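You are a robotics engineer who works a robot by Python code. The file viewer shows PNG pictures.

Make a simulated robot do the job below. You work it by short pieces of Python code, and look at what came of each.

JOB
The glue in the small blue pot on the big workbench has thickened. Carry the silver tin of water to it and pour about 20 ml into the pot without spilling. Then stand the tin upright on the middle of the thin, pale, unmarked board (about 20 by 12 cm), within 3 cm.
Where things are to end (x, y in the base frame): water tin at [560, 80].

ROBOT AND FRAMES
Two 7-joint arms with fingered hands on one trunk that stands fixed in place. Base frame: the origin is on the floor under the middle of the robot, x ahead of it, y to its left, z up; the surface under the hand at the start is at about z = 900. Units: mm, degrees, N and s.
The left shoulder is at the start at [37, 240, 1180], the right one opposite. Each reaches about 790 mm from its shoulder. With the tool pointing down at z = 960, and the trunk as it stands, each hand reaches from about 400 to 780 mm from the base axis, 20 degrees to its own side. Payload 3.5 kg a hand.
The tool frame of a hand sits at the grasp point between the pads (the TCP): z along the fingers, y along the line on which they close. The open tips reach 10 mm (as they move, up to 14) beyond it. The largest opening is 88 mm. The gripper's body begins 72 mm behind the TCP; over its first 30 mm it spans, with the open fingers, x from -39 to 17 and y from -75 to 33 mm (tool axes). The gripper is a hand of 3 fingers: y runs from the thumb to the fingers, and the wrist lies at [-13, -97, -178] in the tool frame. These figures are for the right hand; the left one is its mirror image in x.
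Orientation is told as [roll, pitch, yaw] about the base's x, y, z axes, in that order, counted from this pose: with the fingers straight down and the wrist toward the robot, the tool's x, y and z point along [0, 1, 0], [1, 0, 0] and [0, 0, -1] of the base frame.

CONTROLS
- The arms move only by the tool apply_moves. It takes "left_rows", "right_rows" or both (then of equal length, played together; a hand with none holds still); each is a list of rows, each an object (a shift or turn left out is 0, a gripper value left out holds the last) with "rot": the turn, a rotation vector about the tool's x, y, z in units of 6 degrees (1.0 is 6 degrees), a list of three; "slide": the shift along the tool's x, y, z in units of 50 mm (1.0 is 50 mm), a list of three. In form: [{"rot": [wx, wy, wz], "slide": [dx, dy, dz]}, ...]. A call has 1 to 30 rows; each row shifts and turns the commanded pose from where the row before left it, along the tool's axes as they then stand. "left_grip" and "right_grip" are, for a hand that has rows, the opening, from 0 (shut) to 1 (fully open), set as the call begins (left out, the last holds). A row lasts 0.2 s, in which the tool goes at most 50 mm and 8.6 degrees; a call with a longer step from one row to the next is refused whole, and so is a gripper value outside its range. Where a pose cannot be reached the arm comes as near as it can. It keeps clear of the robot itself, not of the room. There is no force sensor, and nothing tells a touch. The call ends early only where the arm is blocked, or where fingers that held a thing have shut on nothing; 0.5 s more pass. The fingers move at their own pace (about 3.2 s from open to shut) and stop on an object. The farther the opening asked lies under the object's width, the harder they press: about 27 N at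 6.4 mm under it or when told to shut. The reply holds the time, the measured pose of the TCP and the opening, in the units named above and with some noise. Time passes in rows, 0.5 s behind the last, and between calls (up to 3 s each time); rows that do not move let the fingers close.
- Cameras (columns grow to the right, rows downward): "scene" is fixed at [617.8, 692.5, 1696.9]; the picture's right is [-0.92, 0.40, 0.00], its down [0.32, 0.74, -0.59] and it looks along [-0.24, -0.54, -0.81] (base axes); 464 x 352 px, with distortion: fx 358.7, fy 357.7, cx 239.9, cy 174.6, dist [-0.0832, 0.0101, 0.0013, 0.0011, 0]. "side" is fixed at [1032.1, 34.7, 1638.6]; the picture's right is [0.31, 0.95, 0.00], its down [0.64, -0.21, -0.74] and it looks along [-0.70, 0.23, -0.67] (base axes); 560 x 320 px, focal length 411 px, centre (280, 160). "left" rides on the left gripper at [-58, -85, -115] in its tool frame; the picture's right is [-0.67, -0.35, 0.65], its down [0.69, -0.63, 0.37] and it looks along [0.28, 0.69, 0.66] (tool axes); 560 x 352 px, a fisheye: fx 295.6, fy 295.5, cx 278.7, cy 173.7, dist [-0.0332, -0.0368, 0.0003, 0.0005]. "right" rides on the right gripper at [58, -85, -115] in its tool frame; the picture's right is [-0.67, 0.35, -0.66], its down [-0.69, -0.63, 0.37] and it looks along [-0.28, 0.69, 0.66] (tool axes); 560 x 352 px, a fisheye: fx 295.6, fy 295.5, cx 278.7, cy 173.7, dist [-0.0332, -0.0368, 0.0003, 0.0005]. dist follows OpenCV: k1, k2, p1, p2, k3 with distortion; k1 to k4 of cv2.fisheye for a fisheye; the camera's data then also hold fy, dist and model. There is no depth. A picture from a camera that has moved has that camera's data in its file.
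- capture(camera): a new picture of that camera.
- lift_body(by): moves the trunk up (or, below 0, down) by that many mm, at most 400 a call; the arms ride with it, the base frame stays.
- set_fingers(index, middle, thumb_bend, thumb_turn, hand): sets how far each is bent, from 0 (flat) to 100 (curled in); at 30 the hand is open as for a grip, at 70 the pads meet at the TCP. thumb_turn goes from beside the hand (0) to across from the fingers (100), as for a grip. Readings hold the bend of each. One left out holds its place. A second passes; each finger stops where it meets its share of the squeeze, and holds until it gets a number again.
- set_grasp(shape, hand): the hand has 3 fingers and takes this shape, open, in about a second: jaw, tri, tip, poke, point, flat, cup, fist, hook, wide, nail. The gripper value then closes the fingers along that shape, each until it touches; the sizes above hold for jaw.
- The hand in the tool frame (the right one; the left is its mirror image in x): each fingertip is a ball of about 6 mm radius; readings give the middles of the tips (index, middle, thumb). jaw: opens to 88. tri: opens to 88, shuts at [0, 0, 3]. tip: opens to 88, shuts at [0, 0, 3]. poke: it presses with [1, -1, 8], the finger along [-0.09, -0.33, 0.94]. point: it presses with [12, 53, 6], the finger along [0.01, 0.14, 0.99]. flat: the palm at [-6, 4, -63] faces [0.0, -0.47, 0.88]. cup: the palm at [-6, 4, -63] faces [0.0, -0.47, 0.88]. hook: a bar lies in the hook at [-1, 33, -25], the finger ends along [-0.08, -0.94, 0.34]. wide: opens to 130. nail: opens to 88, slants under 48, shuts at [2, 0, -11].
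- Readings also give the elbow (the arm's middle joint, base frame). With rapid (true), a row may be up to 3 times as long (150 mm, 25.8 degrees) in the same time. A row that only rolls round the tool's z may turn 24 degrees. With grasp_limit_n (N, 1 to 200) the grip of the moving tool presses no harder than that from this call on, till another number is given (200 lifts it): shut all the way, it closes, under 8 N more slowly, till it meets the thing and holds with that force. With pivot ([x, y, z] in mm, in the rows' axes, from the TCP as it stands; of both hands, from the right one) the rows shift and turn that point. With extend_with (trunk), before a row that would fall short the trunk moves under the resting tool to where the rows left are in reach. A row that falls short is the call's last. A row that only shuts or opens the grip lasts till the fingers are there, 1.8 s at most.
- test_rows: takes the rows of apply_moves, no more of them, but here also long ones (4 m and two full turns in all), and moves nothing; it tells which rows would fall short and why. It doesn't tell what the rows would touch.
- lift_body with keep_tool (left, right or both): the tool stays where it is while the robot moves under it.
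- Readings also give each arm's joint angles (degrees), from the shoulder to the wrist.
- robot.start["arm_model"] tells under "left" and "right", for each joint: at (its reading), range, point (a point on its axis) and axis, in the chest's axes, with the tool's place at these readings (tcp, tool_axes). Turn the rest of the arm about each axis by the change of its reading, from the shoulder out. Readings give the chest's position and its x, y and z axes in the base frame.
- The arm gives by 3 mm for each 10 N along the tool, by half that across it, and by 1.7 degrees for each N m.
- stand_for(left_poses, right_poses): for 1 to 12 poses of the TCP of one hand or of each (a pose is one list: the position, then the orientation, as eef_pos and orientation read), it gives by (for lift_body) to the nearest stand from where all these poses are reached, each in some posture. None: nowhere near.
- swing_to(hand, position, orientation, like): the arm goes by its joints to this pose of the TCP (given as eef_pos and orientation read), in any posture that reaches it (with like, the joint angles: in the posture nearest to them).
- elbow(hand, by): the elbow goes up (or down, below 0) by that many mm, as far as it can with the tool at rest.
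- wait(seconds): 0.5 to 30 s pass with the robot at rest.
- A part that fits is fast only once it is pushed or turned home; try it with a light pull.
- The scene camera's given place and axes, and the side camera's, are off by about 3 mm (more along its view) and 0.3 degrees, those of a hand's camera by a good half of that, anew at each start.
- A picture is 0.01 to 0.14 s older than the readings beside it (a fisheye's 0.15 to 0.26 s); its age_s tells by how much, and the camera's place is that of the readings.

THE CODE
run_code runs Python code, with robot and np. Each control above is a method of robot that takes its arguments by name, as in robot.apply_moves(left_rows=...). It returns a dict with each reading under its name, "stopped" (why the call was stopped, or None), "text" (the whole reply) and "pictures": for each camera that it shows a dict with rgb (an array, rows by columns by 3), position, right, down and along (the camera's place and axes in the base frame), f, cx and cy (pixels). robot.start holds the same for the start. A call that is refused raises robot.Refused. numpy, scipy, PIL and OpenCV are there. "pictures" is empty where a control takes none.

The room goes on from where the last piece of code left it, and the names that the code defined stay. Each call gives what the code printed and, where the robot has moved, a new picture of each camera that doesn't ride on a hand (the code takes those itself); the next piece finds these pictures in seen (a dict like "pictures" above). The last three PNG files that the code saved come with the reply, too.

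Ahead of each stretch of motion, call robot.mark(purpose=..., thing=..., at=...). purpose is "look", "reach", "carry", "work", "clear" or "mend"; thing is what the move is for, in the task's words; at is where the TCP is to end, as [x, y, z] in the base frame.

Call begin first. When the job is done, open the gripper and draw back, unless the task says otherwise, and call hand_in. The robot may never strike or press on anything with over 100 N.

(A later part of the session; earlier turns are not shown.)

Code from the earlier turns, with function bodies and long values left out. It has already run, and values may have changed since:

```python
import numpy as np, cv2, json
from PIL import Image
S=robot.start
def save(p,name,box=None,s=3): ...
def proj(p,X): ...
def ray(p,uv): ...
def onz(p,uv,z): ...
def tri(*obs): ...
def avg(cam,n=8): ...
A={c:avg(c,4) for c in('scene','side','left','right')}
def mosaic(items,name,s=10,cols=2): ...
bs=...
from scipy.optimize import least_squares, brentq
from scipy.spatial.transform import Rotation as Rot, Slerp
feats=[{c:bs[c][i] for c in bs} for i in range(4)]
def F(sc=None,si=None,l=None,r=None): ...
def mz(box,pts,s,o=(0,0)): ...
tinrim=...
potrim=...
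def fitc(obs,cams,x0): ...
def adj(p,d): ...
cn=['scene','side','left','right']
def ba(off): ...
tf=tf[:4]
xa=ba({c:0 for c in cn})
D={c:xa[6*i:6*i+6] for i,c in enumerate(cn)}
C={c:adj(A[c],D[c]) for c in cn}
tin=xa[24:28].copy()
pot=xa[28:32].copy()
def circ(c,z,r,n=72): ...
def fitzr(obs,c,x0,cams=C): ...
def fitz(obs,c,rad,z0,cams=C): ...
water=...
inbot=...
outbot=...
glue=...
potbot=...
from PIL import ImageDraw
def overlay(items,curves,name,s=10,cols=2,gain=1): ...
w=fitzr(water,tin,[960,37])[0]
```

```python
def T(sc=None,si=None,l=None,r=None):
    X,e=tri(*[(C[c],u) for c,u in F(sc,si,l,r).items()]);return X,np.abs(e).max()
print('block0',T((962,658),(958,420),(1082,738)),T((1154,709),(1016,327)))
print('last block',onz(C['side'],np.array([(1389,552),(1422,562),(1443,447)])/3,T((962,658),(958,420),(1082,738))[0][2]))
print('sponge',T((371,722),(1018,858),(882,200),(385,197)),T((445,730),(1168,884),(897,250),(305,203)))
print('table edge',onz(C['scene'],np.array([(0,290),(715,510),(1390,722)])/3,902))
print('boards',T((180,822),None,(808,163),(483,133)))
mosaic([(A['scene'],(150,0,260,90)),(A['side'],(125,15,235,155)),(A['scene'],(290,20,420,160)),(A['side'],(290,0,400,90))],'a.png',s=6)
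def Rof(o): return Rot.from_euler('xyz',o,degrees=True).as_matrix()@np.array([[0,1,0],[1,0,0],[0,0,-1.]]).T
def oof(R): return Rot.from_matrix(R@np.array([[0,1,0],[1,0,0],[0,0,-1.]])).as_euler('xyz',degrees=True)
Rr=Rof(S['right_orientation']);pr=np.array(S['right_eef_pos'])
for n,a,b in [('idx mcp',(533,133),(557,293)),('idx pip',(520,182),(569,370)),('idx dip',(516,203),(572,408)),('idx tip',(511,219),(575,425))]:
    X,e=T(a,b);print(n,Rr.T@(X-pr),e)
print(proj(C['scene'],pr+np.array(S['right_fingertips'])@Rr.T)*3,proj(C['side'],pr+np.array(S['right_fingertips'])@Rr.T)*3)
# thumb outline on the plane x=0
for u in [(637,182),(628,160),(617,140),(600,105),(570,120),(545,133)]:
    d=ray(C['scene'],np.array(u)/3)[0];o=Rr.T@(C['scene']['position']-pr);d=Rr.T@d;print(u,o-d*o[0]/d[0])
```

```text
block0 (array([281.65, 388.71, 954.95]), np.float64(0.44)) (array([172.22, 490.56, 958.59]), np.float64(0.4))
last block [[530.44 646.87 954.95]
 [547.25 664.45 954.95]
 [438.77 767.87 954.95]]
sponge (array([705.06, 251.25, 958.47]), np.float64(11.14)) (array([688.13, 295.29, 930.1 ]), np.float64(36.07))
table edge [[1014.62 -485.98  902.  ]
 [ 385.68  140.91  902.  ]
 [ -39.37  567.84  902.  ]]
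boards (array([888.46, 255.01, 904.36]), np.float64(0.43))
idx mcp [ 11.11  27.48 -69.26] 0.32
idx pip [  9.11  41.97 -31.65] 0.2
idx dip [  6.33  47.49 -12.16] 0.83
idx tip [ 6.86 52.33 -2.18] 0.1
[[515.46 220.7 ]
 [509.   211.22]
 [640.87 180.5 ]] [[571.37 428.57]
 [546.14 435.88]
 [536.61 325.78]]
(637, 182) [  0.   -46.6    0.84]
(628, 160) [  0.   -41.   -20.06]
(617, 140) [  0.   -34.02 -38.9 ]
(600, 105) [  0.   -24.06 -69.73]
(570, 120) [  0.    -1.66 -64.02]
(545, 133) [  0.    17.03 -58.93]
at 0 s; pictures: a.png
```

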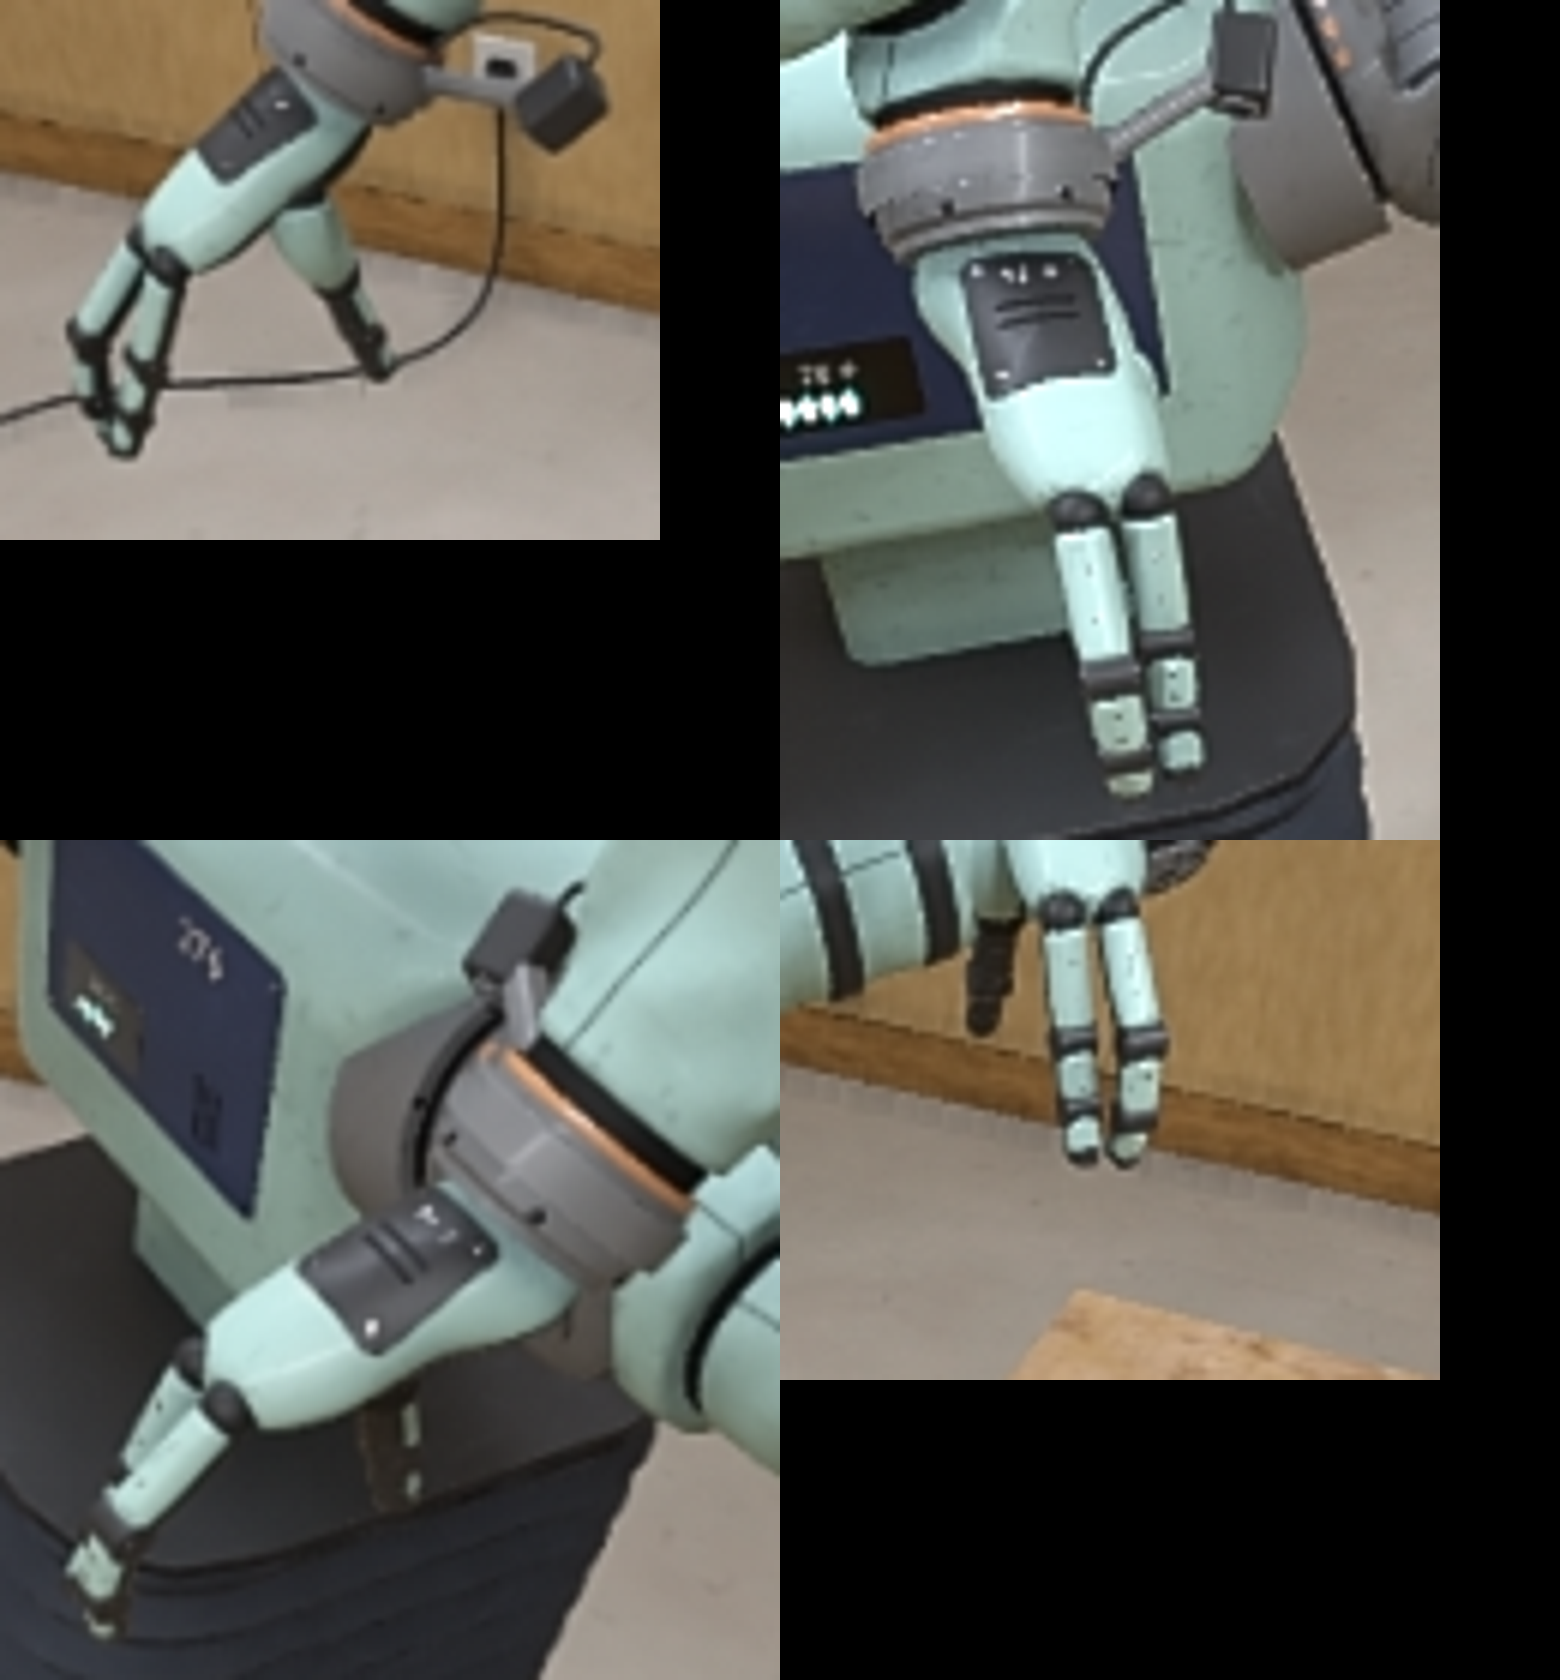

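```python
AM=S['arm_model']['left']
def fk(q,st=S):
    Rc=np.array(st['chest axes']).T;pc=np.array(st['chest position'])
    R=np.eye(3);t=np.zeros(3);pts=[]
    for i in range(7):
        p=np.array(AM['point'][i]);a=np.array(AM['axis'][i]);pts.append(R@p+t)
        Ri=Rot.from_rotvec(a/np.linalg.norm(a)*np.radians(q[i]-AM['at'][i])).as_matrix()
        t=t+R@(p-Ri@p);R=R@Ri
    return pc+Rc@(R@np.array(AM['tcp'])+t),Rc@R@np.array(AM['tool_axes']).T,np.array(pts)@Rc.T+pc
print(fk(S['left_joint angles']))
def Rside(psi,pitch):
    a,b=np.radians([psi,pitch]);z=np.array([np.cos(a)*np.cos(b),np.sin(a)*np.cos(b),-np.sin(b)]);y=np.array([-np.sin(a),np.cos(a),0])
    return np.stack([np.cross(y,z),y,z],1)
def rows_from(p0,R0,poses):
    rows=[]
    for p,R in poses:
        rows.append({'slide':(R0.T@(p-p0)/50).tolist(),'rot':(np.degrees(Rot.from_matrix(R0.T@R).as_rotvec())/6).tolist()});p0,R0=p,R
    return rows
def Rtilt(head,deg):
    h=np.radians(head);return Rot.from_rotvec(np.array([-np.sin(h),np.cos(h),0])*np.radians(deg)).as_matrix()
def hd(a): return np.array([np.cos(np.radians(a)),np.sin(np.radians(a)),0])
p0=np.array(S['left_eef_pos']);R0=Rof(S['left_orientation'])
pitch=25
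for psi in(-30,-45,-60):
  for psp in (10,-5,-20):
    Rg=Rside(psi,pitch);pg=np.array([tin[0],tin[1],948.])
    poses=[(pg-70*hd(psi)+[0,0,30],Rg),(pg,Rg),(pg+[0,0,50],Rg)]
    head=psp-35;lipoff=39*hd(head)+[0,0,47]
    for th,z in((0,1040),(30,1005),(56,978)):
        Rt=Rtilt(head,th);lip=np.array([pot[0],pot[1],z])-8*hd(head)
        poses.append((lip-Rt@lipoff,Rt@Rside(psp,pitch)))
    poses.append(poses[3]);poses.append((np.array([562,81,1000.]),Rside(-50,pitch)));poses.append((np.array([562,81,965.]),Rside(-50,pitch)))
    r=robot.test_rows(left_rows=rows_from(p0,R0,poses));print(psi,psp,r['text'])
print(r.keys())
```

```text
(array([ 313.51,  377.48, 1256.23]), array([[-0.,  1.,  0.],
       [ 1.,  0.,  0.],
       [ 0.,  0., -1.]]), array([[  41.39,  172.4 , 1179.27],
       [  37.65,  239.7 , 1179.96],
       [  36.38,  328.94, 1193.65],
       [  51.46,  534.18, 1247.84],
       [ 110.07,  503.85, 1317.49],
       [ 216.4 ,  390.14, 1433.93],
       [ 249.56,  390.15, 1389.99]]))
-30 10 left hand would fall short: row 1, 2, 3, 4, 5 (row 1: joint 4 at its end (1 is at the shoulder); short by 196.0 mm and 57.0 degrees; another posture of the arm reaches the last pose; with extend_with the robot looks for a place from which the rows are in reach)
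left fingertips at the last pose, as now bent (base frame): [[601.0, 108.0, 971.0], [598.0, 113.0, 957.0], [523.0, 47.0, 966.0]]
-30 -5 left hand would fall short: row 1, 2, 3, 4 (row 1: joint 4 at its end (1 is at the shoulder); short by 196.0 mm and 57.0 degrees; another posture of the arm reaches the last pose; with extend_with the robot looks for a place from which the rows are in reach)
left fingertips at the last pose, as now bent (base frame): [[601.0, 108.0, 971.0], [598.0, 113.0, 958.0], [523.0, 47.0, 966.0]]
-30 -20 left hand would fall short: row 1, 2, 3, 4 (row 1: joint 4 at its end (1 is at the shoulder); short by 196.0 mm and 57.0 degrees; another posture of the arm reaches the last pose; with extend_with the robot looks for a place from which the rows are in reach)
left fingertips at the last pose, as now bent (base frame): [[601.0, 108.0, 971.0], [598.0, 113.0, 958.0], [523.0, 47.0, 967.0]]
-45 10 left hand would fall short: row 1, 2, 3, 4 (row 1: joint 4 at its end (1 is at the shoulder); short by 171.0 mm and 46.0 degrees; another posture of the arm reaches the last pose; with extend_with the robot looks for a place from which the rows are in reach)
left fingertips at the last pose, as now bent (base frame): [[601.0, 108.0, 971.0], [598.0, 113.0, 957.0], [523.0, 47.0, 966.0]]
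-45 -5 left hand would fall short: row 1, 2, 3, 4 (row 1: joint 4 at its end (1 is at the shoulder); short by 171.0 mm and 46.0 degrees; another posture of the arm reaches the last pose; with extend_with the robot looks for a place from which the rows are in reach)
left fingertips at the last pose, as now bent (base frame): [[601.0, 108.0, 971.0], [598.0, 113.0, 957.0], [523.0, 47.0, 966.0]]
-45 -20 left hand would fall short: row 1, 2, 3, 4 (row 1: joint 4 at its end (1 is at the shoulder); short by 171.0 mm and 46.0 degrees; another posture of the arm reaches the last pose; with extend_with the robot looks for a place from which the rows are in reach)
left fingertips at the last pose, as now bent (base frame): [[601.0, 108.0, 971.0], [598.0, 113.0, 958.0], [523.0, 47.0, 967.0]]
-60 10 left hand would fall short: row 3 (row 3: joint 4 at its end (1 is at the shoulder); short by 12.0 mm and 0.0 degrees; another posture of the arm reaches the last pose; with extend_with the robot looks for a place from which the rows are in reach)
left fingertips at the last pose, as now bent (base frame): [[601.0, 108.0, 971.0], [598.0, 113.0, 957.0], [523.0, 47.0, 966.0]]
-60 -5 left hand would fall short: row 3 (row 3: joint 4 at its end (1 is at the shoulder); short by 12.0 mm and 0.0 degrees; another posture of the arm reaches the last pose; with extend_with the robot looks for a place from which the rows are in reach)
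left fingertips at the last pose, as now bent (base frame): [[601.0, 108.0, 971.0], [598.0, 113.0, 957.0], [523.0, 47.0, 966.0]]
-60 -20 left hand would fall short: row 3 (row 3: joint 4 at its end (1 is at the shoulder); short by 12.0 mm and 0.0 degrees; another posture of the arm reaches the last pose; with extend_with the robot looks for a place from which the rows are in reach)
left fingertips at the last pose, as now bent (base frame): [[601.0, 108.0, 971.0], [598.0, 113.0, 958.0], [523.0, 47.0, 966.0]]
dict_keys(['stopped', 'text', 'left hand would fall short', 'left fingertips at the last pose, as now bent (base frame)', 'pictures'])
at 0 s; pictures: scene, side
```

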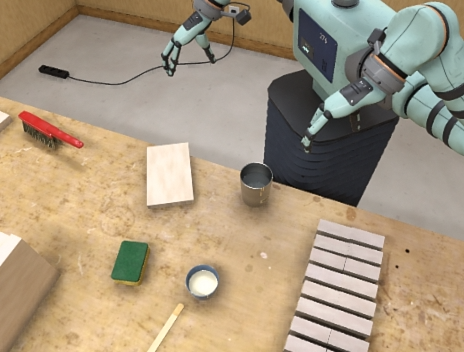

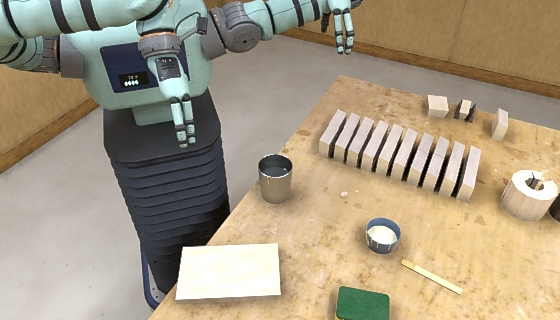

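```python
lo,hi=np.array(AM['range']).T
dfk=np.array(S['left_eef_pos'])-fk(S['left_joint angles'])[0]
def ik(q,p,R,st=S):
    q=np.array(q,float)
    def e(q):
        a,B,_=fk(q,st);return np.concatenate([p-a,200*Rot.from_matrix(R@B.T).as_rotvec()])
    for it in range(8):
        e0=e(q)
        if np.linalg.norm(e0)<.3:break
        J=np.stack([(e(q+.1*np.eye(7)[i])-e0)/.1 for i in range(7)],1)
        q=q-J.T@np.linalg.solve(J@J.T+.01*np.eye(6),e0)
    return q
def interp(pa,Ra,pb,Rb,n):
    rv=Rot.from_matrix(Rb@Ra.T).as_rotvec()
    return [(pa+(pb-pa)*s,Rot.from_rotvec(rv*s).as_matrix()@Ra) for s in np.arange(1,n+1)/n]
b0=np.array([281.6,388.7]);bu=np.array([265.6,275.7]);bu/=np.linalg.norm(bu);bv=np.array([-bu[1],bu[0]])
def dblocks(X):
    X=np.atleast_2d(X);u=(X[:,:2]-b0)@bu;v=(X[:,:2]-b0)@bv
    return np.sqrt((u-np.clip(u,0,385))**2+(v-np.clip(v,0,150))**2+np.maximum(X[:,2]-957,0)**2)
def armclear(q,st=S):
    p,R,pts=fk(q,st);s=np.linspace(0,1,10)[:,None]
    fore=pts[3]+(pts[5]-pts[3])*s;wr=pts[5]+(R@np.array([0,.6,.8]))*100*s
    return dblocks(fore).min(),dblocks(wr).min(),wr[:,2].min()-902
for pitch in (20,25):
 for psi in(-60,-66,-72,-80):
    psp=-20
    Rg=Rside(psi,pitch);pg=np.array([tin[0],tin[1],948.])
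    poses=[(pg-55*hd(psi)+[0,0,35],Rg),(pg,Rg),(pg+[5,5,45],Rg)]
    head=psp-35;lipoff=39*hd(head)+[0,0,47]
    for th,z in((0,1040),(30,1005),(56,978)):
        Rt=Rtilt(head,th);lip=np.array([pot[0],pot[1],z])-8*hd(head)
        poses.append((lip-Rt@lipoff,Rt@Rside(psp,pitch)))
    poses.append(poses[3]);poses.append((np.array([562,81,1000.]),Rside(-60,pitch)));poses.append((np.array([562,81,965.]),Rside(-60,pitch)))
    r=robot.test_rows(left_rows=rows_from(p0,R0,poses));print(pitch,psi,psp,r['text'].split('\n')[0])
    q=S['left_joint angles'];pa,Ra=p0,R0
    for k,(pb,Rb) in enumerate(poses):
        for p,R in interp(pa,Ra,pb,Rb,10): q=ik(q,p,R)
        pa,Ra=pb,Rb;pts=fk(q)[2]
        if k in(0,1,2,3,5,8):print('  ',k,q.round(0),pts[3].round(0),pts[5].round(0),np.round(armclear(q)))
```

```text
20 -60 -20 every row is in reach
   0 [-16.   7.  30. 140.  87. -74.  61.] [-53. 291. 896.] [ 182.  385. 1032.] [104.  62. 103.]
   1 [-14.  -3.  21. 137.  75. -72.  54.] [-35. 234. 886.] [210. 337. 997.] [96. 78. 68.]
   2 [ -9.   2.  23. 142.  74. -78.  68.] [-11. 264. 882.] [ 215.  342. 1042.] [116.  97. 112.]
   3 [ 25.   4.  40. 109.  31. -63.  75.] [165. 268. 902.] [ 367.  418. 1042.] [ 44.  94. 112.]
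   5 [ 25.  13.  24. 110.   5. -80.  61.] [175. 307. 913.] [ 399.  372. 1082.] [ 62. 137. 142.]
   8 [ 19. -15.   7. 109.  34. -61.  62.] [130. 157. 900.] [ 392.  181. 1014.] [218. 242.  84.]
20 -66 -20 every row is in reach
   0 [-14.  13.  31. 136.  95. -76.  58.] [-42. 320. 900.] [ 199.  405. 1032.] [ 88.  55. 103.]
   1 [-12.   3.  22. 134.  82. -74.  53.] [-28. 265. 886.] [221. 355. 997.] [78. 65. 68.]
   2 [ -8.   9.  24. 139.  82. -78.  66.] [ -7. 296. 886.] [ 226.  360. 1042.] [104.  88. 112.]
   3 [ 24.   4.  39. 109.  30. -63.  76.] [163. 271. 902.] [ 367.  418. 1042.] [ 43.  94. 112.]
   5 [ 25.  14.  23. 110.   5. -80.  61.] [174. 310. 914.] [ 399.  372. 1082.] [ 60. 137. 142.]
   8 [ 19. -14.   6. 109.  33. -61.  63.] [130. 161. 899.] [ 392.  181. 1014.] [216. 242.  84.]
20 -72 -20 every row is in reach
   0 [-12.  18.  31. 131. 102. -77.  56.] [-30. 348. 906.] [ 217.  423. 1032.] [ 76.  53. 102.]
   1 [-11.   9.  22. 130.  90. -75.  51.] [-21. 296. 889.] [234. 370. 997.] [61. 52. 68.]
   2 [ -7.  15.  24. 135.  90. -77.  63.] [ -2. 327. 893.] [ 239.  375. 1042.] [ 92.  82. 112.]
   3 [ 23.   5.  38. 109.  30. -62.  78.] [160. 276. 901.] [ 367.  418. 1042.] [ 41.  94. 112.]
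   5 [ 24.  15.  23. 110.   5. -81.  63.] [172. 316. 914.] [ 399.  372. 1082.] [ 58. 137. 142.]
   8 [ 19. -13.   5. 109.  33. -60.  65.] [130. 168. 897.] [ 392.  181. 1014.] [213. 242.  84.]
20 -80 -20 every row is in reach
   0 [ -9.  26.  29. 124. 111. -78.  51.] [-13. 383. 918.] [ 245.  444. 1032.] [ 61.  54. 102.]
   1 [ -9.  17.  20. 126. 100. -76.  48.] [-10. 336. 897.] [254. 389. 997.] [44. 37. 68.]
   2 [ -6.  23.  22. 130. 100. -76.  59.] [  7. 366. 906.] [ 259.  394. 1042.] [ 77.  77. 112.]
   3 [ 22.   7.  36. 109.  30. -62.  80.] [155. 286. 900.] [ 367.  418. 1042.] [ 38.  94. 112.]
   5 [ 24.  17.  21. 109.   7. -82.  66.] [168. 327. 916.] [ 399.  372. 1082.] [ 54. 137. 142.]
   8 [ 18. -10.   3. 109.  32. -59.  69.] [131. 182. 894.] [ 392.  181. 1014.] [207. 242.  84.]
25 -60 -20 every row is in reach
   0 [-16.  12.  29. 142.  82. -75.  66.] [-55. 315. 902.] [ 185.  381. 1047.] [116.  70. 111.]
   1 [-14.   2.  18. 139.  69. -73.  60.] [-36. 258. 887.] [ 212.  333. 1012.] [104.  85.  76.]
   2 [ -8.   8.  21. 144.  70. -80.  73.] [ -8. 290. 885.] [ 217.  338. 1057.] [128. 106. 121.]
   3 [ 23.   9.  36. 109.  29. -69.  83.] [162. 291. 904.] [ 371.  416. 1057.] [ 42. 106. 121.]
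   5 [ 25.  18.  18. 108.   4. -87.  69.] [177. 331. 921.] [ 409.  362. 1087.] [ 58. 146. 145.]
   8 [ 20.  -9.   2. 110.  30. -66.  72.] [140. 183. 897.] [ 395.  177. 1029.] [209. 251.  93.]
25 -66 -20 every row is in reach
   0 [-14.  17.  30. 138.  90. -76.  62.] [-43. 340. 906.] [ 201.  400. 1047.] [102.  64. 111.]
   1 [-12.   7.  20. 136.  77. -74.  58.] [-29. 286. 888.] [ 223.  350. 1012.] [88. 73. 76.]
   2 [ -7.  13.  22. 140.  79. -80.  71.] [ -4. 319. 891.] [ 228.  355. 1057.] [116.  99. 121.]
   3 [ 23.   9.  35. 109.  29. -69.  83.] [161. 294. 904.] [ 371.  416. 1057.] [ 42. 106. 121.]
   5 [ 25.  19.  18. 108.   5. -87.  69.] [176. 334. 922.] [ 409.  362. 1087.] [ 57. 146. 145.]
   8 [ 20.  -9.   1. 110.  30. -66.  73.] [140. 187. 896.] [ 395.  177. 1029.] [208. 251.  93.]
25 -72 -20 every row is in reach
   0 [-12.  22.  29. 133.  98. -77.  59.] [-31. 366. 914.] [ 219.  418. 1047.] [ 88.  62. 111.]
   1 [-11.  12.  20. 133.  85. -75.  56.] [-21. 314. 893.] [ 236.  366. 1012.] [73. 61. 76.]
   2 [ -7.  19.  22. 137.  87. -79.  67.] [  1. 347. 899.] [ 241.  371. 1057.] [103.  93. 121.]
   3 [ 22.  10.  34. 109.  29. -68.  85.] [158. 299. 904.] [ 371.  416. 1057.] [ 41. 106. 121.]
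   5 [ 25.  20.  17. 108.   5. -88.  70.] [174. 338. 923.] [ 409.  362. 1087.] [ 55. 146. 145.]
   8 [ 20.  -7.   0. 110.  30. -65.  74.] [141. 193. 895.] [ 395.  177. 1029.] [205. 251.  93.]
25 -80 -20 every row is in reach
   0 [-10.  29.  28. 126. 108. -78.  53.] [-12. 397. 926.] [ 245.  439. 1047.] [ 72.  64. 111.]
   1 [ -9.  20.  19. 128.  95. -75.  52.] [ -9. 351. 903.] [ 255.  384. 1012.] [59. 50. 76.]
   2 [ -5.  26.  21. 132.  97. -77.  62.] [ 11. 382. 914.] [ 260.  390. 1057.] [ 87.  89. 121.]
   3 [ 21.  12.  32. 109.  29. -68.  87.] [153. 308. 904.] [ 371.  416. 1057.] [ 39. 106. 121.]
   5 [ 24.  22.  15. 108.   7. -89.  73.] [172. 348. 926.] [ 409.  362. 1087.] [ 52. 146. 145.]
   8 [ 20.  -5.  -2. 110.  29. -64.  77.] [143. 206. 894.] [ 395.  177. 1029.] [197. 251.  93.]
at 0 s; pictures: scene, side
```

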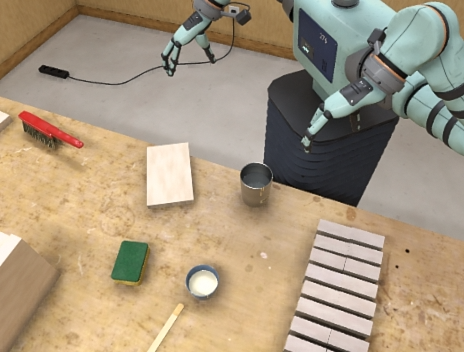

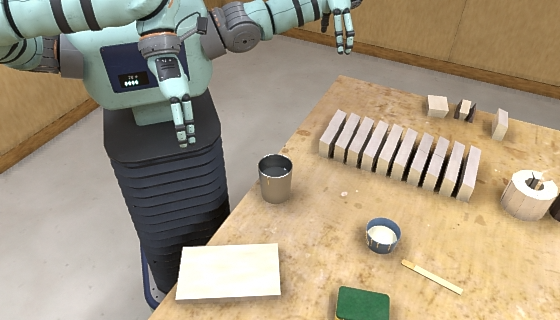

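```python
def camat(p,R,base=None):
    b=C['left'];q=dict(b);q['position']=p+R@R0.T@(b['position']-p0)
    for k in('right','down','along'):q[k]=R@R0.T@b[k]
    return q
ims=[]
for pitch,off in((20,-35),(20,-15),(20,0),(25,-35)):
    psp=-15;head=psp+off;Rt=Rtilt(head,49);lip=np.array([pot[0],pot[1],980])-8*hd(head)
    lipoff=39*hd(head)+[0,0,47];pt=lip-Rt@lipoff;R=Rt@Rside(psp,pitch)
    cv=[(pt+circ((0,0),47,39)@Rt.T,'red'),(pt+circ((0,0),-47,36)@Rt.T,'yellow'),(circ(pot,pot[2],36),'blue'),(circ(pot,920,32),'white'),(circ(pot,926,32.7),'cyan'),(lip-np.arange(60)[:,None]*[0,0,1],'green')]
    overlay([(camat(pt,R),(0,0,560,352))],cv,'t.png',s=1.4);ims.append(Image.open('t.png').copy())
    if off==-35 and pitch==20:
        rr=dict(C['right']);rr['position']=rr['position']+[0,0,150]
        overlay([(C['scene'],(0,0,560,352)),(C['side'],(0,0,560,352)),(C['right'],(0,0,560,352)),(rr,(0,0,560,352))],cv,'b.png',s=1.4)
M=Image.new('RGB',(ims[0].width*2,ims[0].height*2))
for k,i in enumerate(ims):M.paste(i,(k%2*i.width,k//2*i.height))
M.save('a.png')
import os;os.remove('t.png')
print('pedestal',T((1190,360),(655,330)),T((1085,400),(662,410)),T((960,425),(635,452)),T((860,375),(365,487)))
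```

```text
pedestal (array([-120.88,  174.88,  871.18]), np.float64(12.57)) (array([-10.03, 156.91, 842.96]), np.float64(11.56)) (array([107.31, 121.26, 857.26]), np.float64(3.6)) (array([  74.33, -106.11,  784.88]), np.float64(12.75))
at 0 s; pictures: b.png
```

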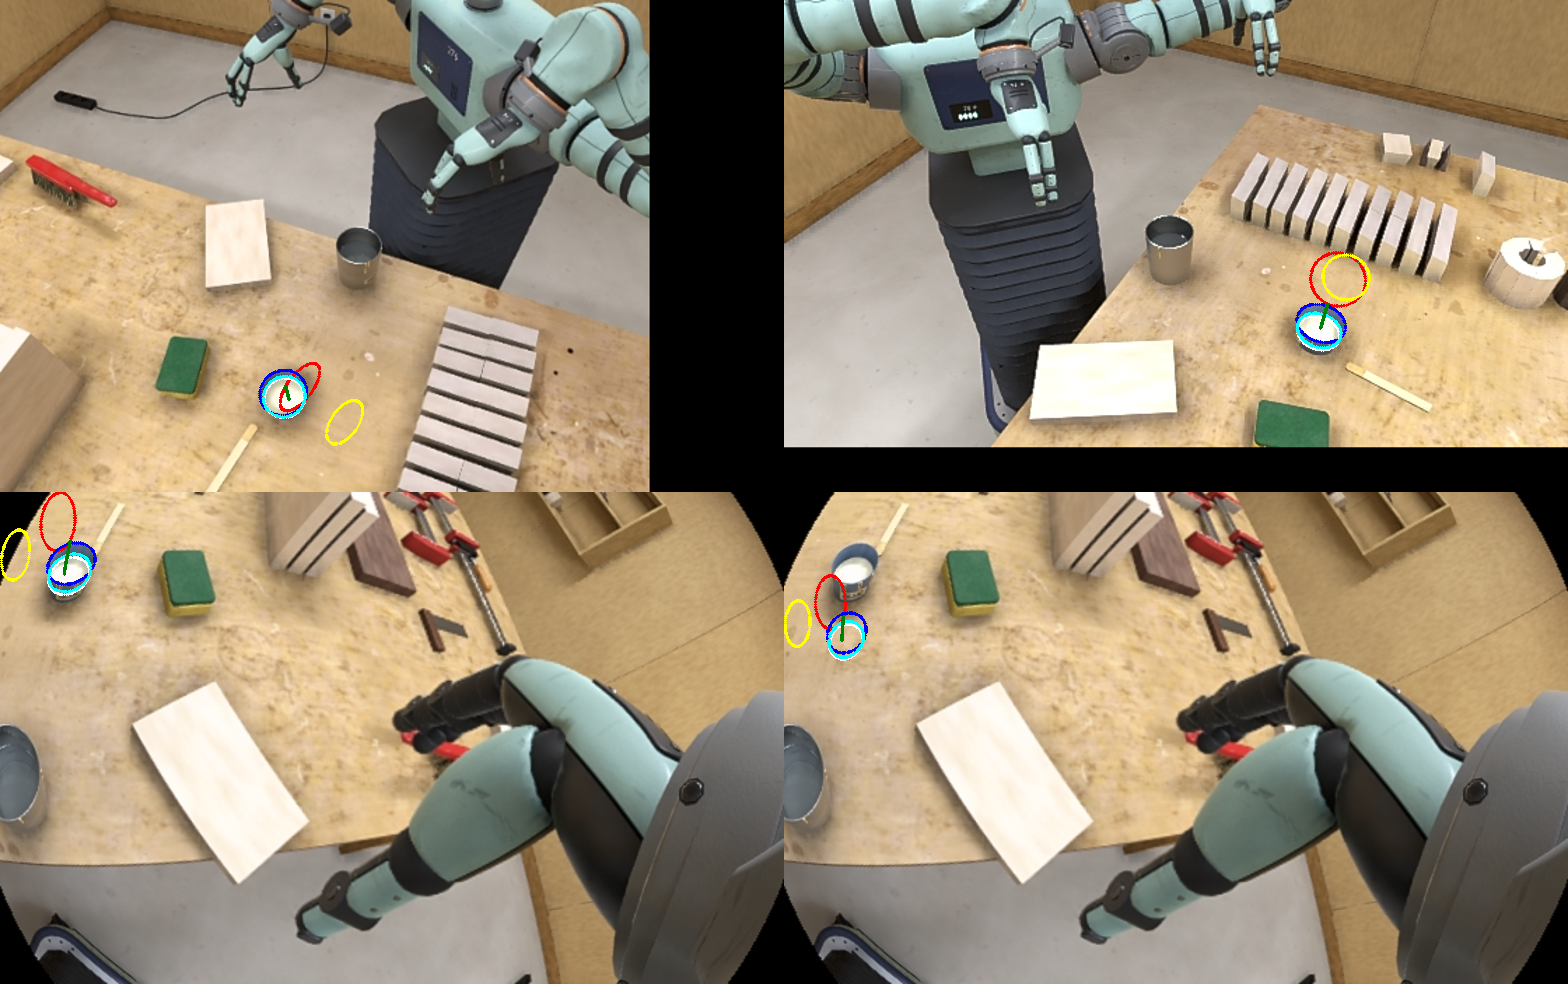

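View /workdir/runs/start0/a.png

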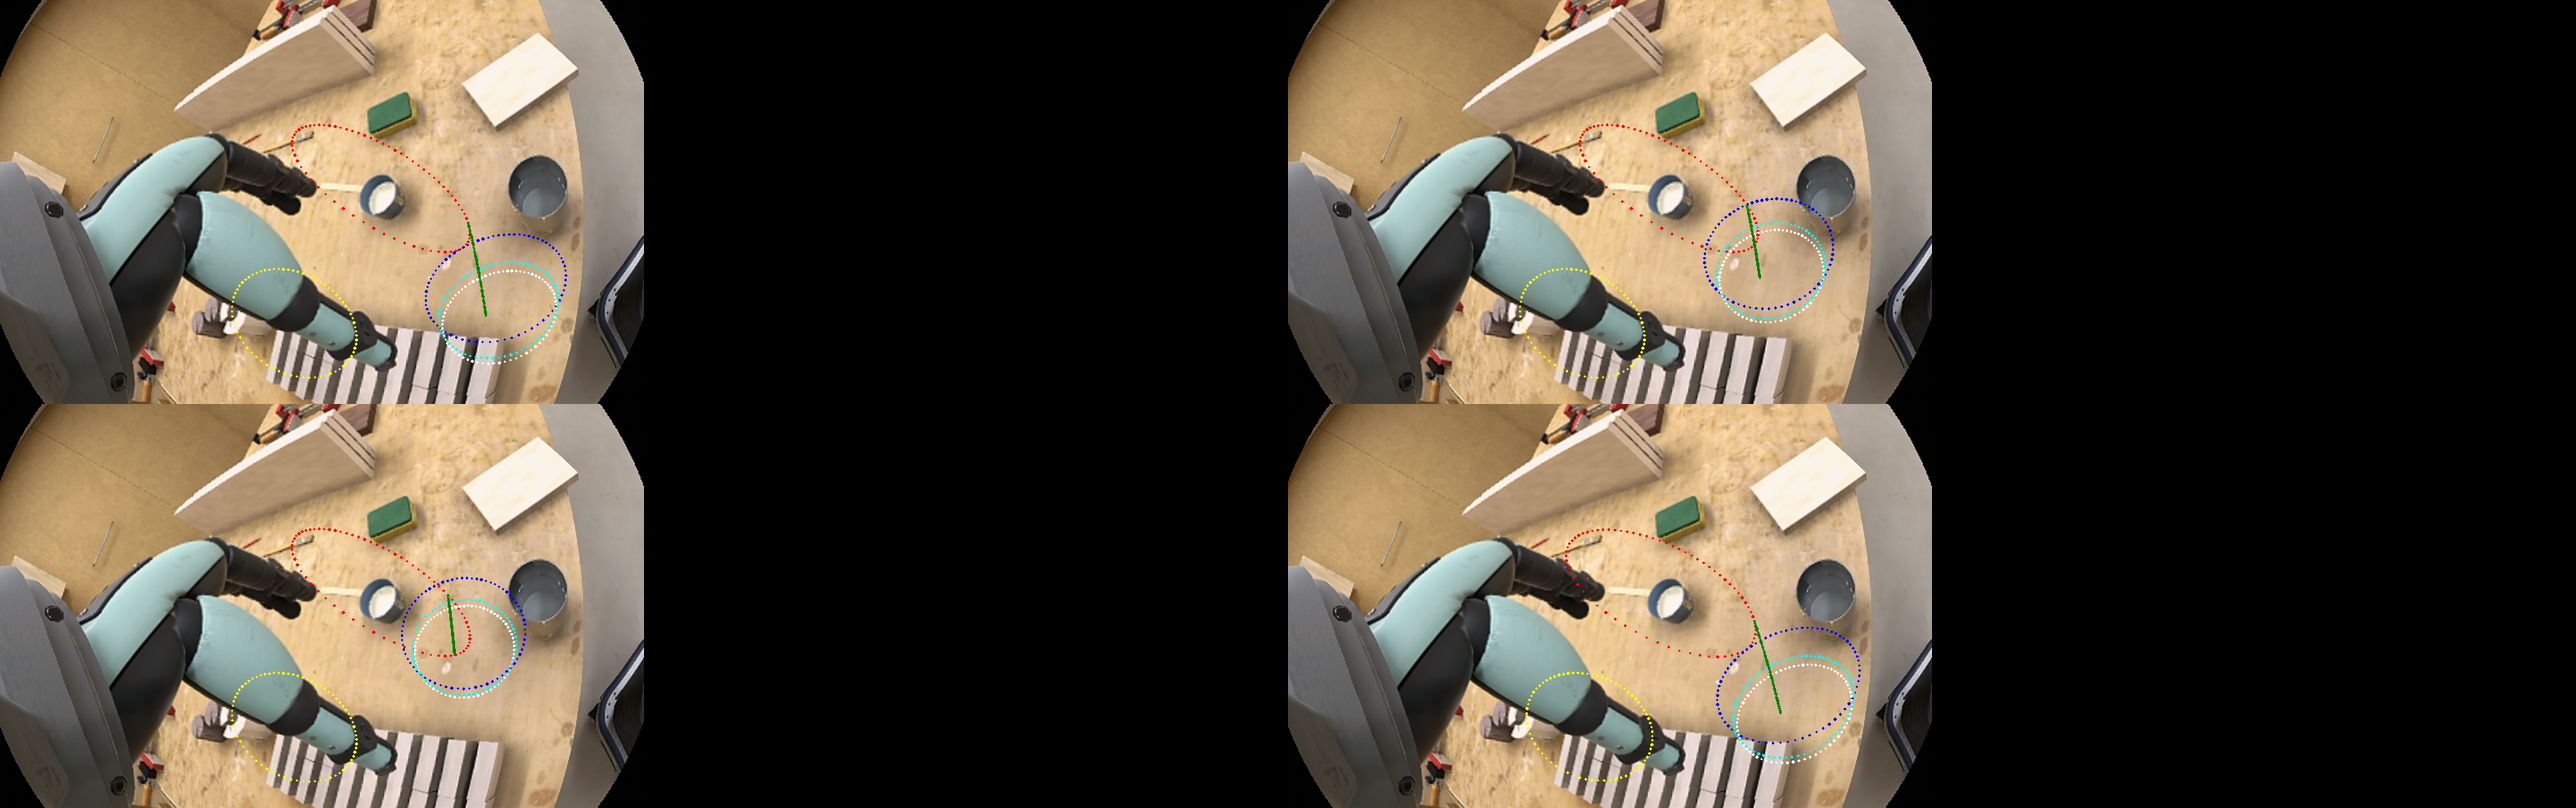

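```python
def stup(h):
    return {'chest axes':S['chest axes'],'chest position':np.array(S['chest position'])+[0,0,h]}
q=np.array(S['left_joint angles'])
for h in range(10,151,10):
    q=ik(q,p0,R0,stup(h))
print('keep',q.round(0),fk(q,stup(150))[2][3])
qk=q
pitch=20;psi=-45;psp=-15
Rg=Rside(psi,pitch);pg=np.array([tin[0],tin[1],949.])
ppre=pg-65*hd(psi)+[0,0,30]
def ease(n): 
    s=np.arange(1,n+1)/n;return s*s*(3-2*s)
def bez(pts,s):
    pts=[np.array(p,float) for p in pts]
    while len(pts)>1: pts=[a+(b-a)*s for a,b in zip(pts,pts[1:])]
    return pts[0]
def slerp(Ra,Rb,s): return Rot.from_rotvec(Rot.from_matrix(Rb@Ra.T).as_rotvec()*s).as_matrix()@Ra
st=stup(150)
for name,q,ps in(('keep',qk,p0),('ride',S['left_joint angles'],p0+[0,0,150])):
    print(name)
    for k,s in enumerate(ease(18)):
        p=bez([ps,(ps+ppre)/2+[90,40,20],ppre],s);R=slerp(R0,Rg,s);q=ik(q,p,R,st)
        if k%2:print(p.round(0),q.round(0),fk(q,st)[2][3].round(0),np.round(armclear(q,st)))
```

```text
keep [ -12.   76.   50.  140.  119. -111.   72.] [  20.8   537.79 1281.43]
keep
[ 322.  379. 1245.] [ -12.   74.   48.  139.  116. -109.   72.] [  21.  536. 1270.] [351. 385. 440.]
[ 337.  376. 1223.] [ -10.   68.   42.  139.  108. -105.   73.] [  20.  526. 1235.] [319. 359. 414.]
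[ 354.  370. 1190.] [  -8.   57.   37.  139.   98. -100.   72.] [  14.  501. 1179.] [274. 318. 373.]
[ 366.  359. 1149.] [ -9.  41.  32. 139.  85. -93.  69.] [  -2.  448. 1114.] [236. 266. 321.]
[ 369.  343. 1103.] [-12.  23.  30. 137.  75. -83.  60.] [ -28.  369. 1065.] [226. 207. 262.]
[ 363.  324. 1058.] [-17.   7.  27. 134.  70. -69.  48.] [ -57.  287. 1047.] [200. 148. 202.]
[ 351.  304. 1018.] [-22.  -4.  24. 129.  73. -57.  34.] [ -80.  227. 1052.] [161. 104. 149.]
[339. 289. 990.] [-26.  -9.  22. 124.  80. -49.  22.] [ -94.  195. 1061.] [150.  88. 112.]
[333. 283. 979.] [-28. -11.  21. 121.  84. -46.  17.] [ -98.  185. 1065.] [151.  88.  98.]
ride
[ 322.  379. 1390.] [ -11.   96.   66.  122.  141. -118.   78.] [  49.  537. 1384.] [447. 530. 585.]
[ 337.  376. 1354.] [ -11.   90.   60.  126.  131. -109.   78.] [  42.  541. 1351.] [419. 490. 545.]
[ 354.  370. 1301.] [-10.  79.  52. 133. 117. -98.  80.] [  30.  540. 1295.] [370. 429. 484.]
[ 366.  359. 1236.] [-11.  63.  41. 139.  99. -89.  82.] [  11.  518. 1213.] [305. 353. 408.]
[ 369.  343. 1166.] [-13.  41.  32. 142.  80. -81.  77.] [ -23.  450. 1121.] [251. 269. 324.]
[ 363.  324. 1097.] [-19.  19.  25. 139.  68. -66.  62.] [ -66.  348. 1068.] [230. 187. 241.]
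[ 351.  304. 1037.] [-26.   6.  19. 132.  67. -49.  45.] [-100.  275. 1063.] [176. 121. 168.]
[339. 289. 995.] [-30.   2.  14. 124.  74. -36.  28.] [-119.  248. 1071.] [153.  91. 118.]
[333. 283. 979.] [-32.   1.  11. 121.  80. -31.  20.] [-125.  244. 1074.] [151.  88.  98.]
at 0 s; pictures: none, as the robot has not moved
```

```python
robot.mark(purpose='reach',thing='silver tin of water',at=pg.round(1).tolist())
r=robot.lift_body(by=150,keep_tool='left');print(r['text'])
r=robot.set_grasp(shape='wide',hand='left');print(r['text'])
def cur(r): return np.array(r['left_eef_pos']),Rof(r['left_orientation'])
pa,Ra=cur(r)
poses=[(bez([pa,(pa+ppre)/2+[90,40,30],ppre],s),slerp(Ra,Rg,s)) for s in ease(16)]
rows=rows_from(pa,Ra,poses)
print(robot.test_rows(left_rows=rows+rows_from(ppre,Rg,[(pg,Rg),(pg+[0,0,50],Rg)]))['text'])
```

```text
time: 2.8
left_eef_pos: [315.1, 379.6, 1253.0]
left_orientation: [-0.1, 0.1, 0.1]
left_finger_gap: 87.7
left_shape: jaw
left_bend: [30.0, 30.0, 30.0, 97.0]
left_fingertips: [[-4.6, 48.7, 2.0], [8.5, 50.1, 2.8], [0.2, -50.1, 1.0]]
left_joint angles: [-14.2, 83.1, 40.2, 135.6, 112.5, -100.7, 69.0]
left_elbow: [1.4, 544.0, 1319.5]
right_eef_pos: [454.3, 49.7, 1361.6]
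right_orientation: [-0.1, 0.2, 0.0]
right_finger_gap: 87.4
right_shape: jaw
right_bend: [30.0, 30.0, 30.0, 97.0]
right_fingertips: [[4.7, 49.1, 2.2], [-9.1, 50.0, 3.1], [-0.3, -49.8, 0.7]]
right_joint angles: [129.1, 34.4, -92.7, 89.6, -111.2, 88.7, -123.8]
right_elbow: [260.5, -230.5, 1560.9]
trunk travel left (down, up): [-408.0, 47.0]
chest position: [-26.3, 2.4, 1334.7]
chest axes: [[1.0, 0.0, -0.0078], [0.0, 1.0, -0.0017], [0.0078, 0.0017, 1.0]]
time: 3.7
left_eef_pos: [315.3, 379.7, 1253.5]
left_orientation: [-0.1, 0.1, 0.1]
left_finger_gap: 127.1
left_shape: wide
left_bend: [16.0, 17.0, 0.0, 100.0]
left_fingertips: [[-4.3, 68.2, -10.4], [8.8, 68.8, -8.9], [-0.4, -70.1, -11.7]]
left_joint angles: [-14.2, 83.2, 40.3, 135.6, 112.7, -100.8, 69.1]
left_elbow: [4.6, 544.8, 1317.5]
right_eef_pos: [454.6, 49.1, 1362.7]
right_orientation: [-0.1, 0.2, 0.0]
right_finger_gap: 87.4
right_shape: jaw
right_bend: [30.0, 30.0, 30.0, 97.0]
right_fingertips: [[4.7, 49.1, 2.2], [-9.1, 50.0, 3.1], [-0.3, -49.8, 0.7]]
right_joint angles: [129.2, 34.5, -92.6, 89.6, -111.2, 88.8, -123.9]
right_elbow: [260.4, -238.2, 1560.9]
trunk travel left (down, up): [-408.0, 47.0]
chest position: [-26.1, 2.5, 1334.5]
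chest axes: [[1.0, 0.0, -0.0079], [0.0, 1.0, -0.0017], [0.0079, 0.0017, 1.0]]
every row is in reach
left fingertips at the last pose, as now bent (base frame): [[421.0, 290.0, 1009.0], [419.0, 294.0, 995.0], [321.0, 195.0, 1004.0]]
at 4 s; pictures: scene, side
```

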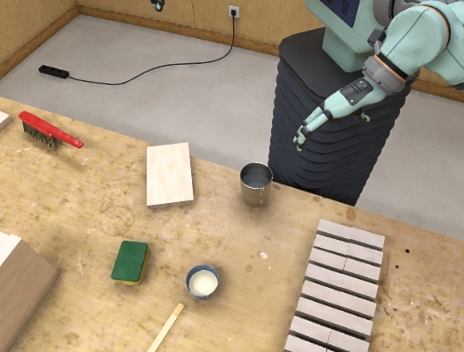

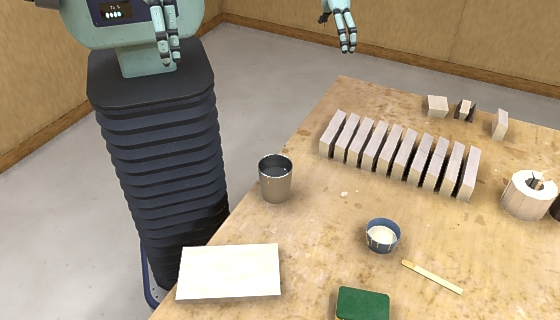

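```python
ppre=pg-62*hd(psi)+[0,0,45]
poses=[(bez([pa,(pa+ppre)/2+[80,40,30],ppre],s),slerp(Ra,Rg,s)) for s in ease(16)]
rows=rows_from(pa,Ra,poses)
def chk(rows): return max(np.linalg.norm(x['slide'])*50 for x in rows),max(np.linalg.norm(x['rot'])*6 for x in rows)
def brief(r): print({k:r[k] for k in r if k.startswith('left') or k in('time','stopped','chest position')})
print(chk(rows));t=robot.test_rows(left_rows=rows)['text'];print(t)
if t.startswith('every'):
    r=robot.apply_moves(left_rows=rows);brief(r)
    L1=avg('left',4);r1=r;save(L1,'a.png',s=2.5)
```

```text
(np.float64(27.30760070545617), np.float64(7.604476769505672))
every row is in reach
left fingertips at the last pose, as now bent (base frame): [[378.0, 334.0, 1004.0], [376.0, 337.0, 990.0], [277.0, 239.0, 999.0]]
{'stopped': None, 'time': 8.1, 'left_eef_pos': [336.0, 280.9, 995.0], 'left_orientation': [-70.1, -0.2, 44.9], 'left_finger_gap': 129.2, 'left_shape': 'wide', 'left_bend': [13.0, 15.0, 0.0, 100.0], 'left_fingertips': [[-4.7, 70.3, -11.9], [9.5, 70.8, -11.1], [0.0, -71.0, -12.2]], 'left_joint angles': [-32.8, 13.4, 2.9, 121.2, 56.9, -21.4, 45.3], 'left_elbow': [-139.5, 298.0, 1076.7], "left joints allow a turn about the tool's z of": [290.0, -90.0], 'chest position': [-26.8, 0.8, 1332.8]}
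at 8 s; pictures: scene, side, a.png
```

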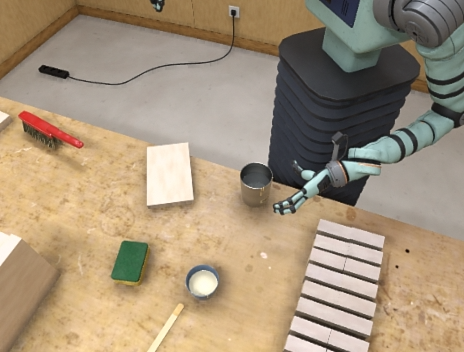

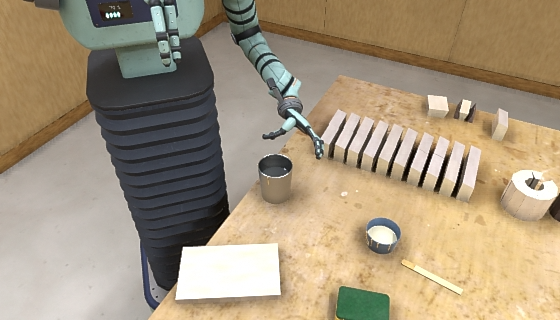

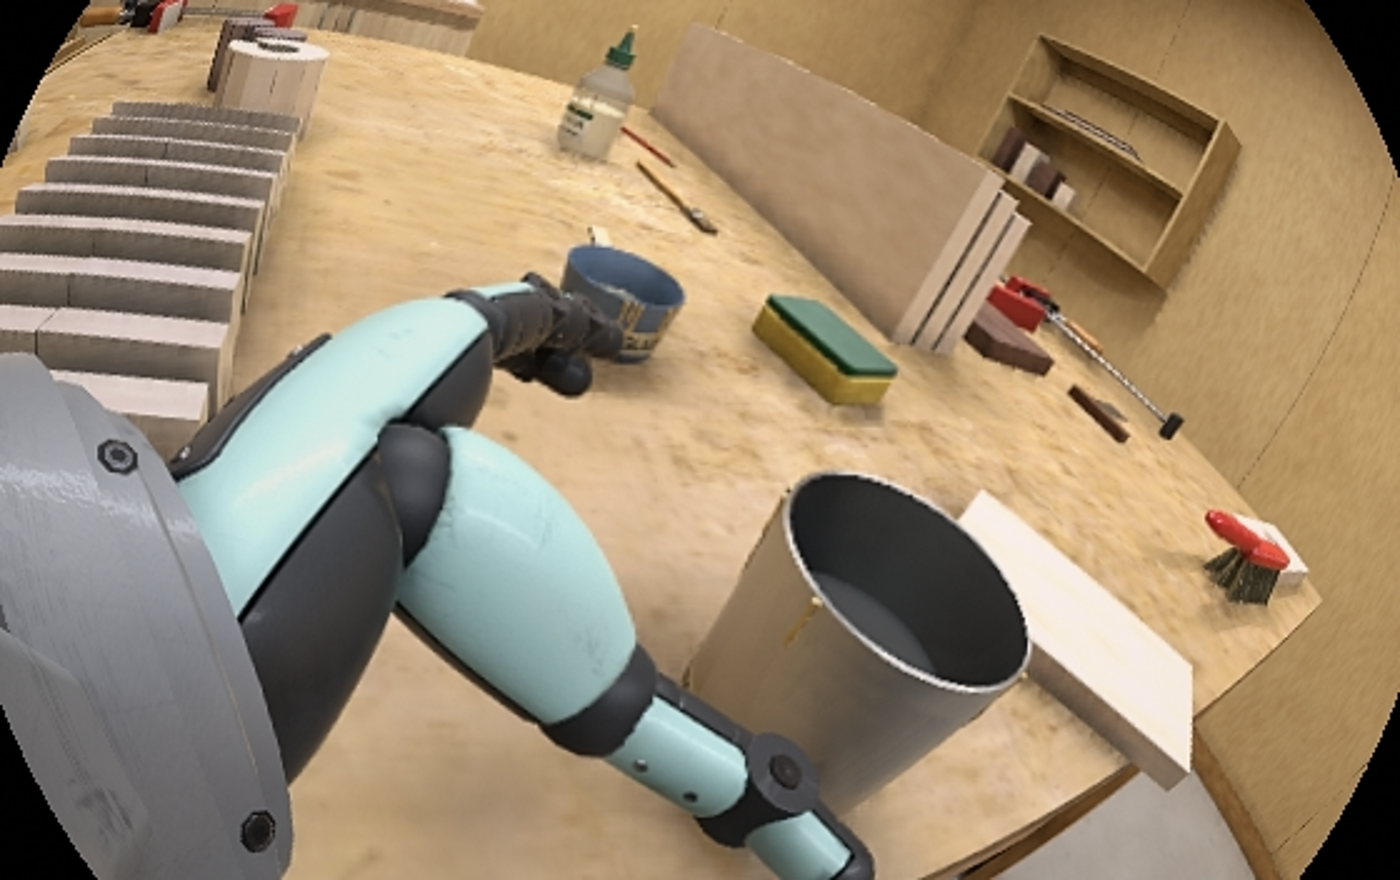

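```python
overlay([(L1,(260,170,430,340))],[(circ(tin,tin[2],tin[3]),'red'),(circ(tin,956,37),'cyan'),(circ(tin,901.8,36),'yellow')],'a.png',s=7,gain=1.6,cols=1)
overlay([(L1,(210,85,290,155))],[(circ(pot,pot[2],pot[3]),'red'),(circ(pot,920,32),'cyan'),(circ(pot,901.8,30.5),'yellow')],'b.png',s=10,gain=1.3,cols=1)
print({k:v for k,v in L1.items() if k!='rgb'})
p1,R1=cur(r1)
print(R1.T@(L1['position']-p1),R0.T@(A['left']['position']-p0),R1.T@L1['along'],R0.T@A['left']['along'])
print('board',[ (proj(L1,X)[0]*2.5) for X in xa[32:44].reshape(4,3)])
```

```text
{'position': array([ 213.4,  283.3, 1088.9]), 'right': array([ 0.35, -0.85,  0.41]), 'down': array([-0.37, -0.52, -0.77]), 'along': array([ 0.86,  0.12, -0.49]), 'f': 295.6, 'cx': 278.7, 'cy': 173.7, 'fy': 295.5, 'dist': array([-0.03, -0.04,  0.  ,  0.  ]), 'model': 'fisheye', 'age_s': 0.172}
[ -58.54  -84.82 -115.03] [ -56.65  -84.3  -114.9 ] [0.28 0.69 0.66] [0.28 0.69 0.66]
board [array([1192.02,  665.29]), array([1190.79,  771.9 ]), array([934.07, 557.3 ]), array([983.19, 488.32])]
at 8 s; pictures: a.png, b.png
```

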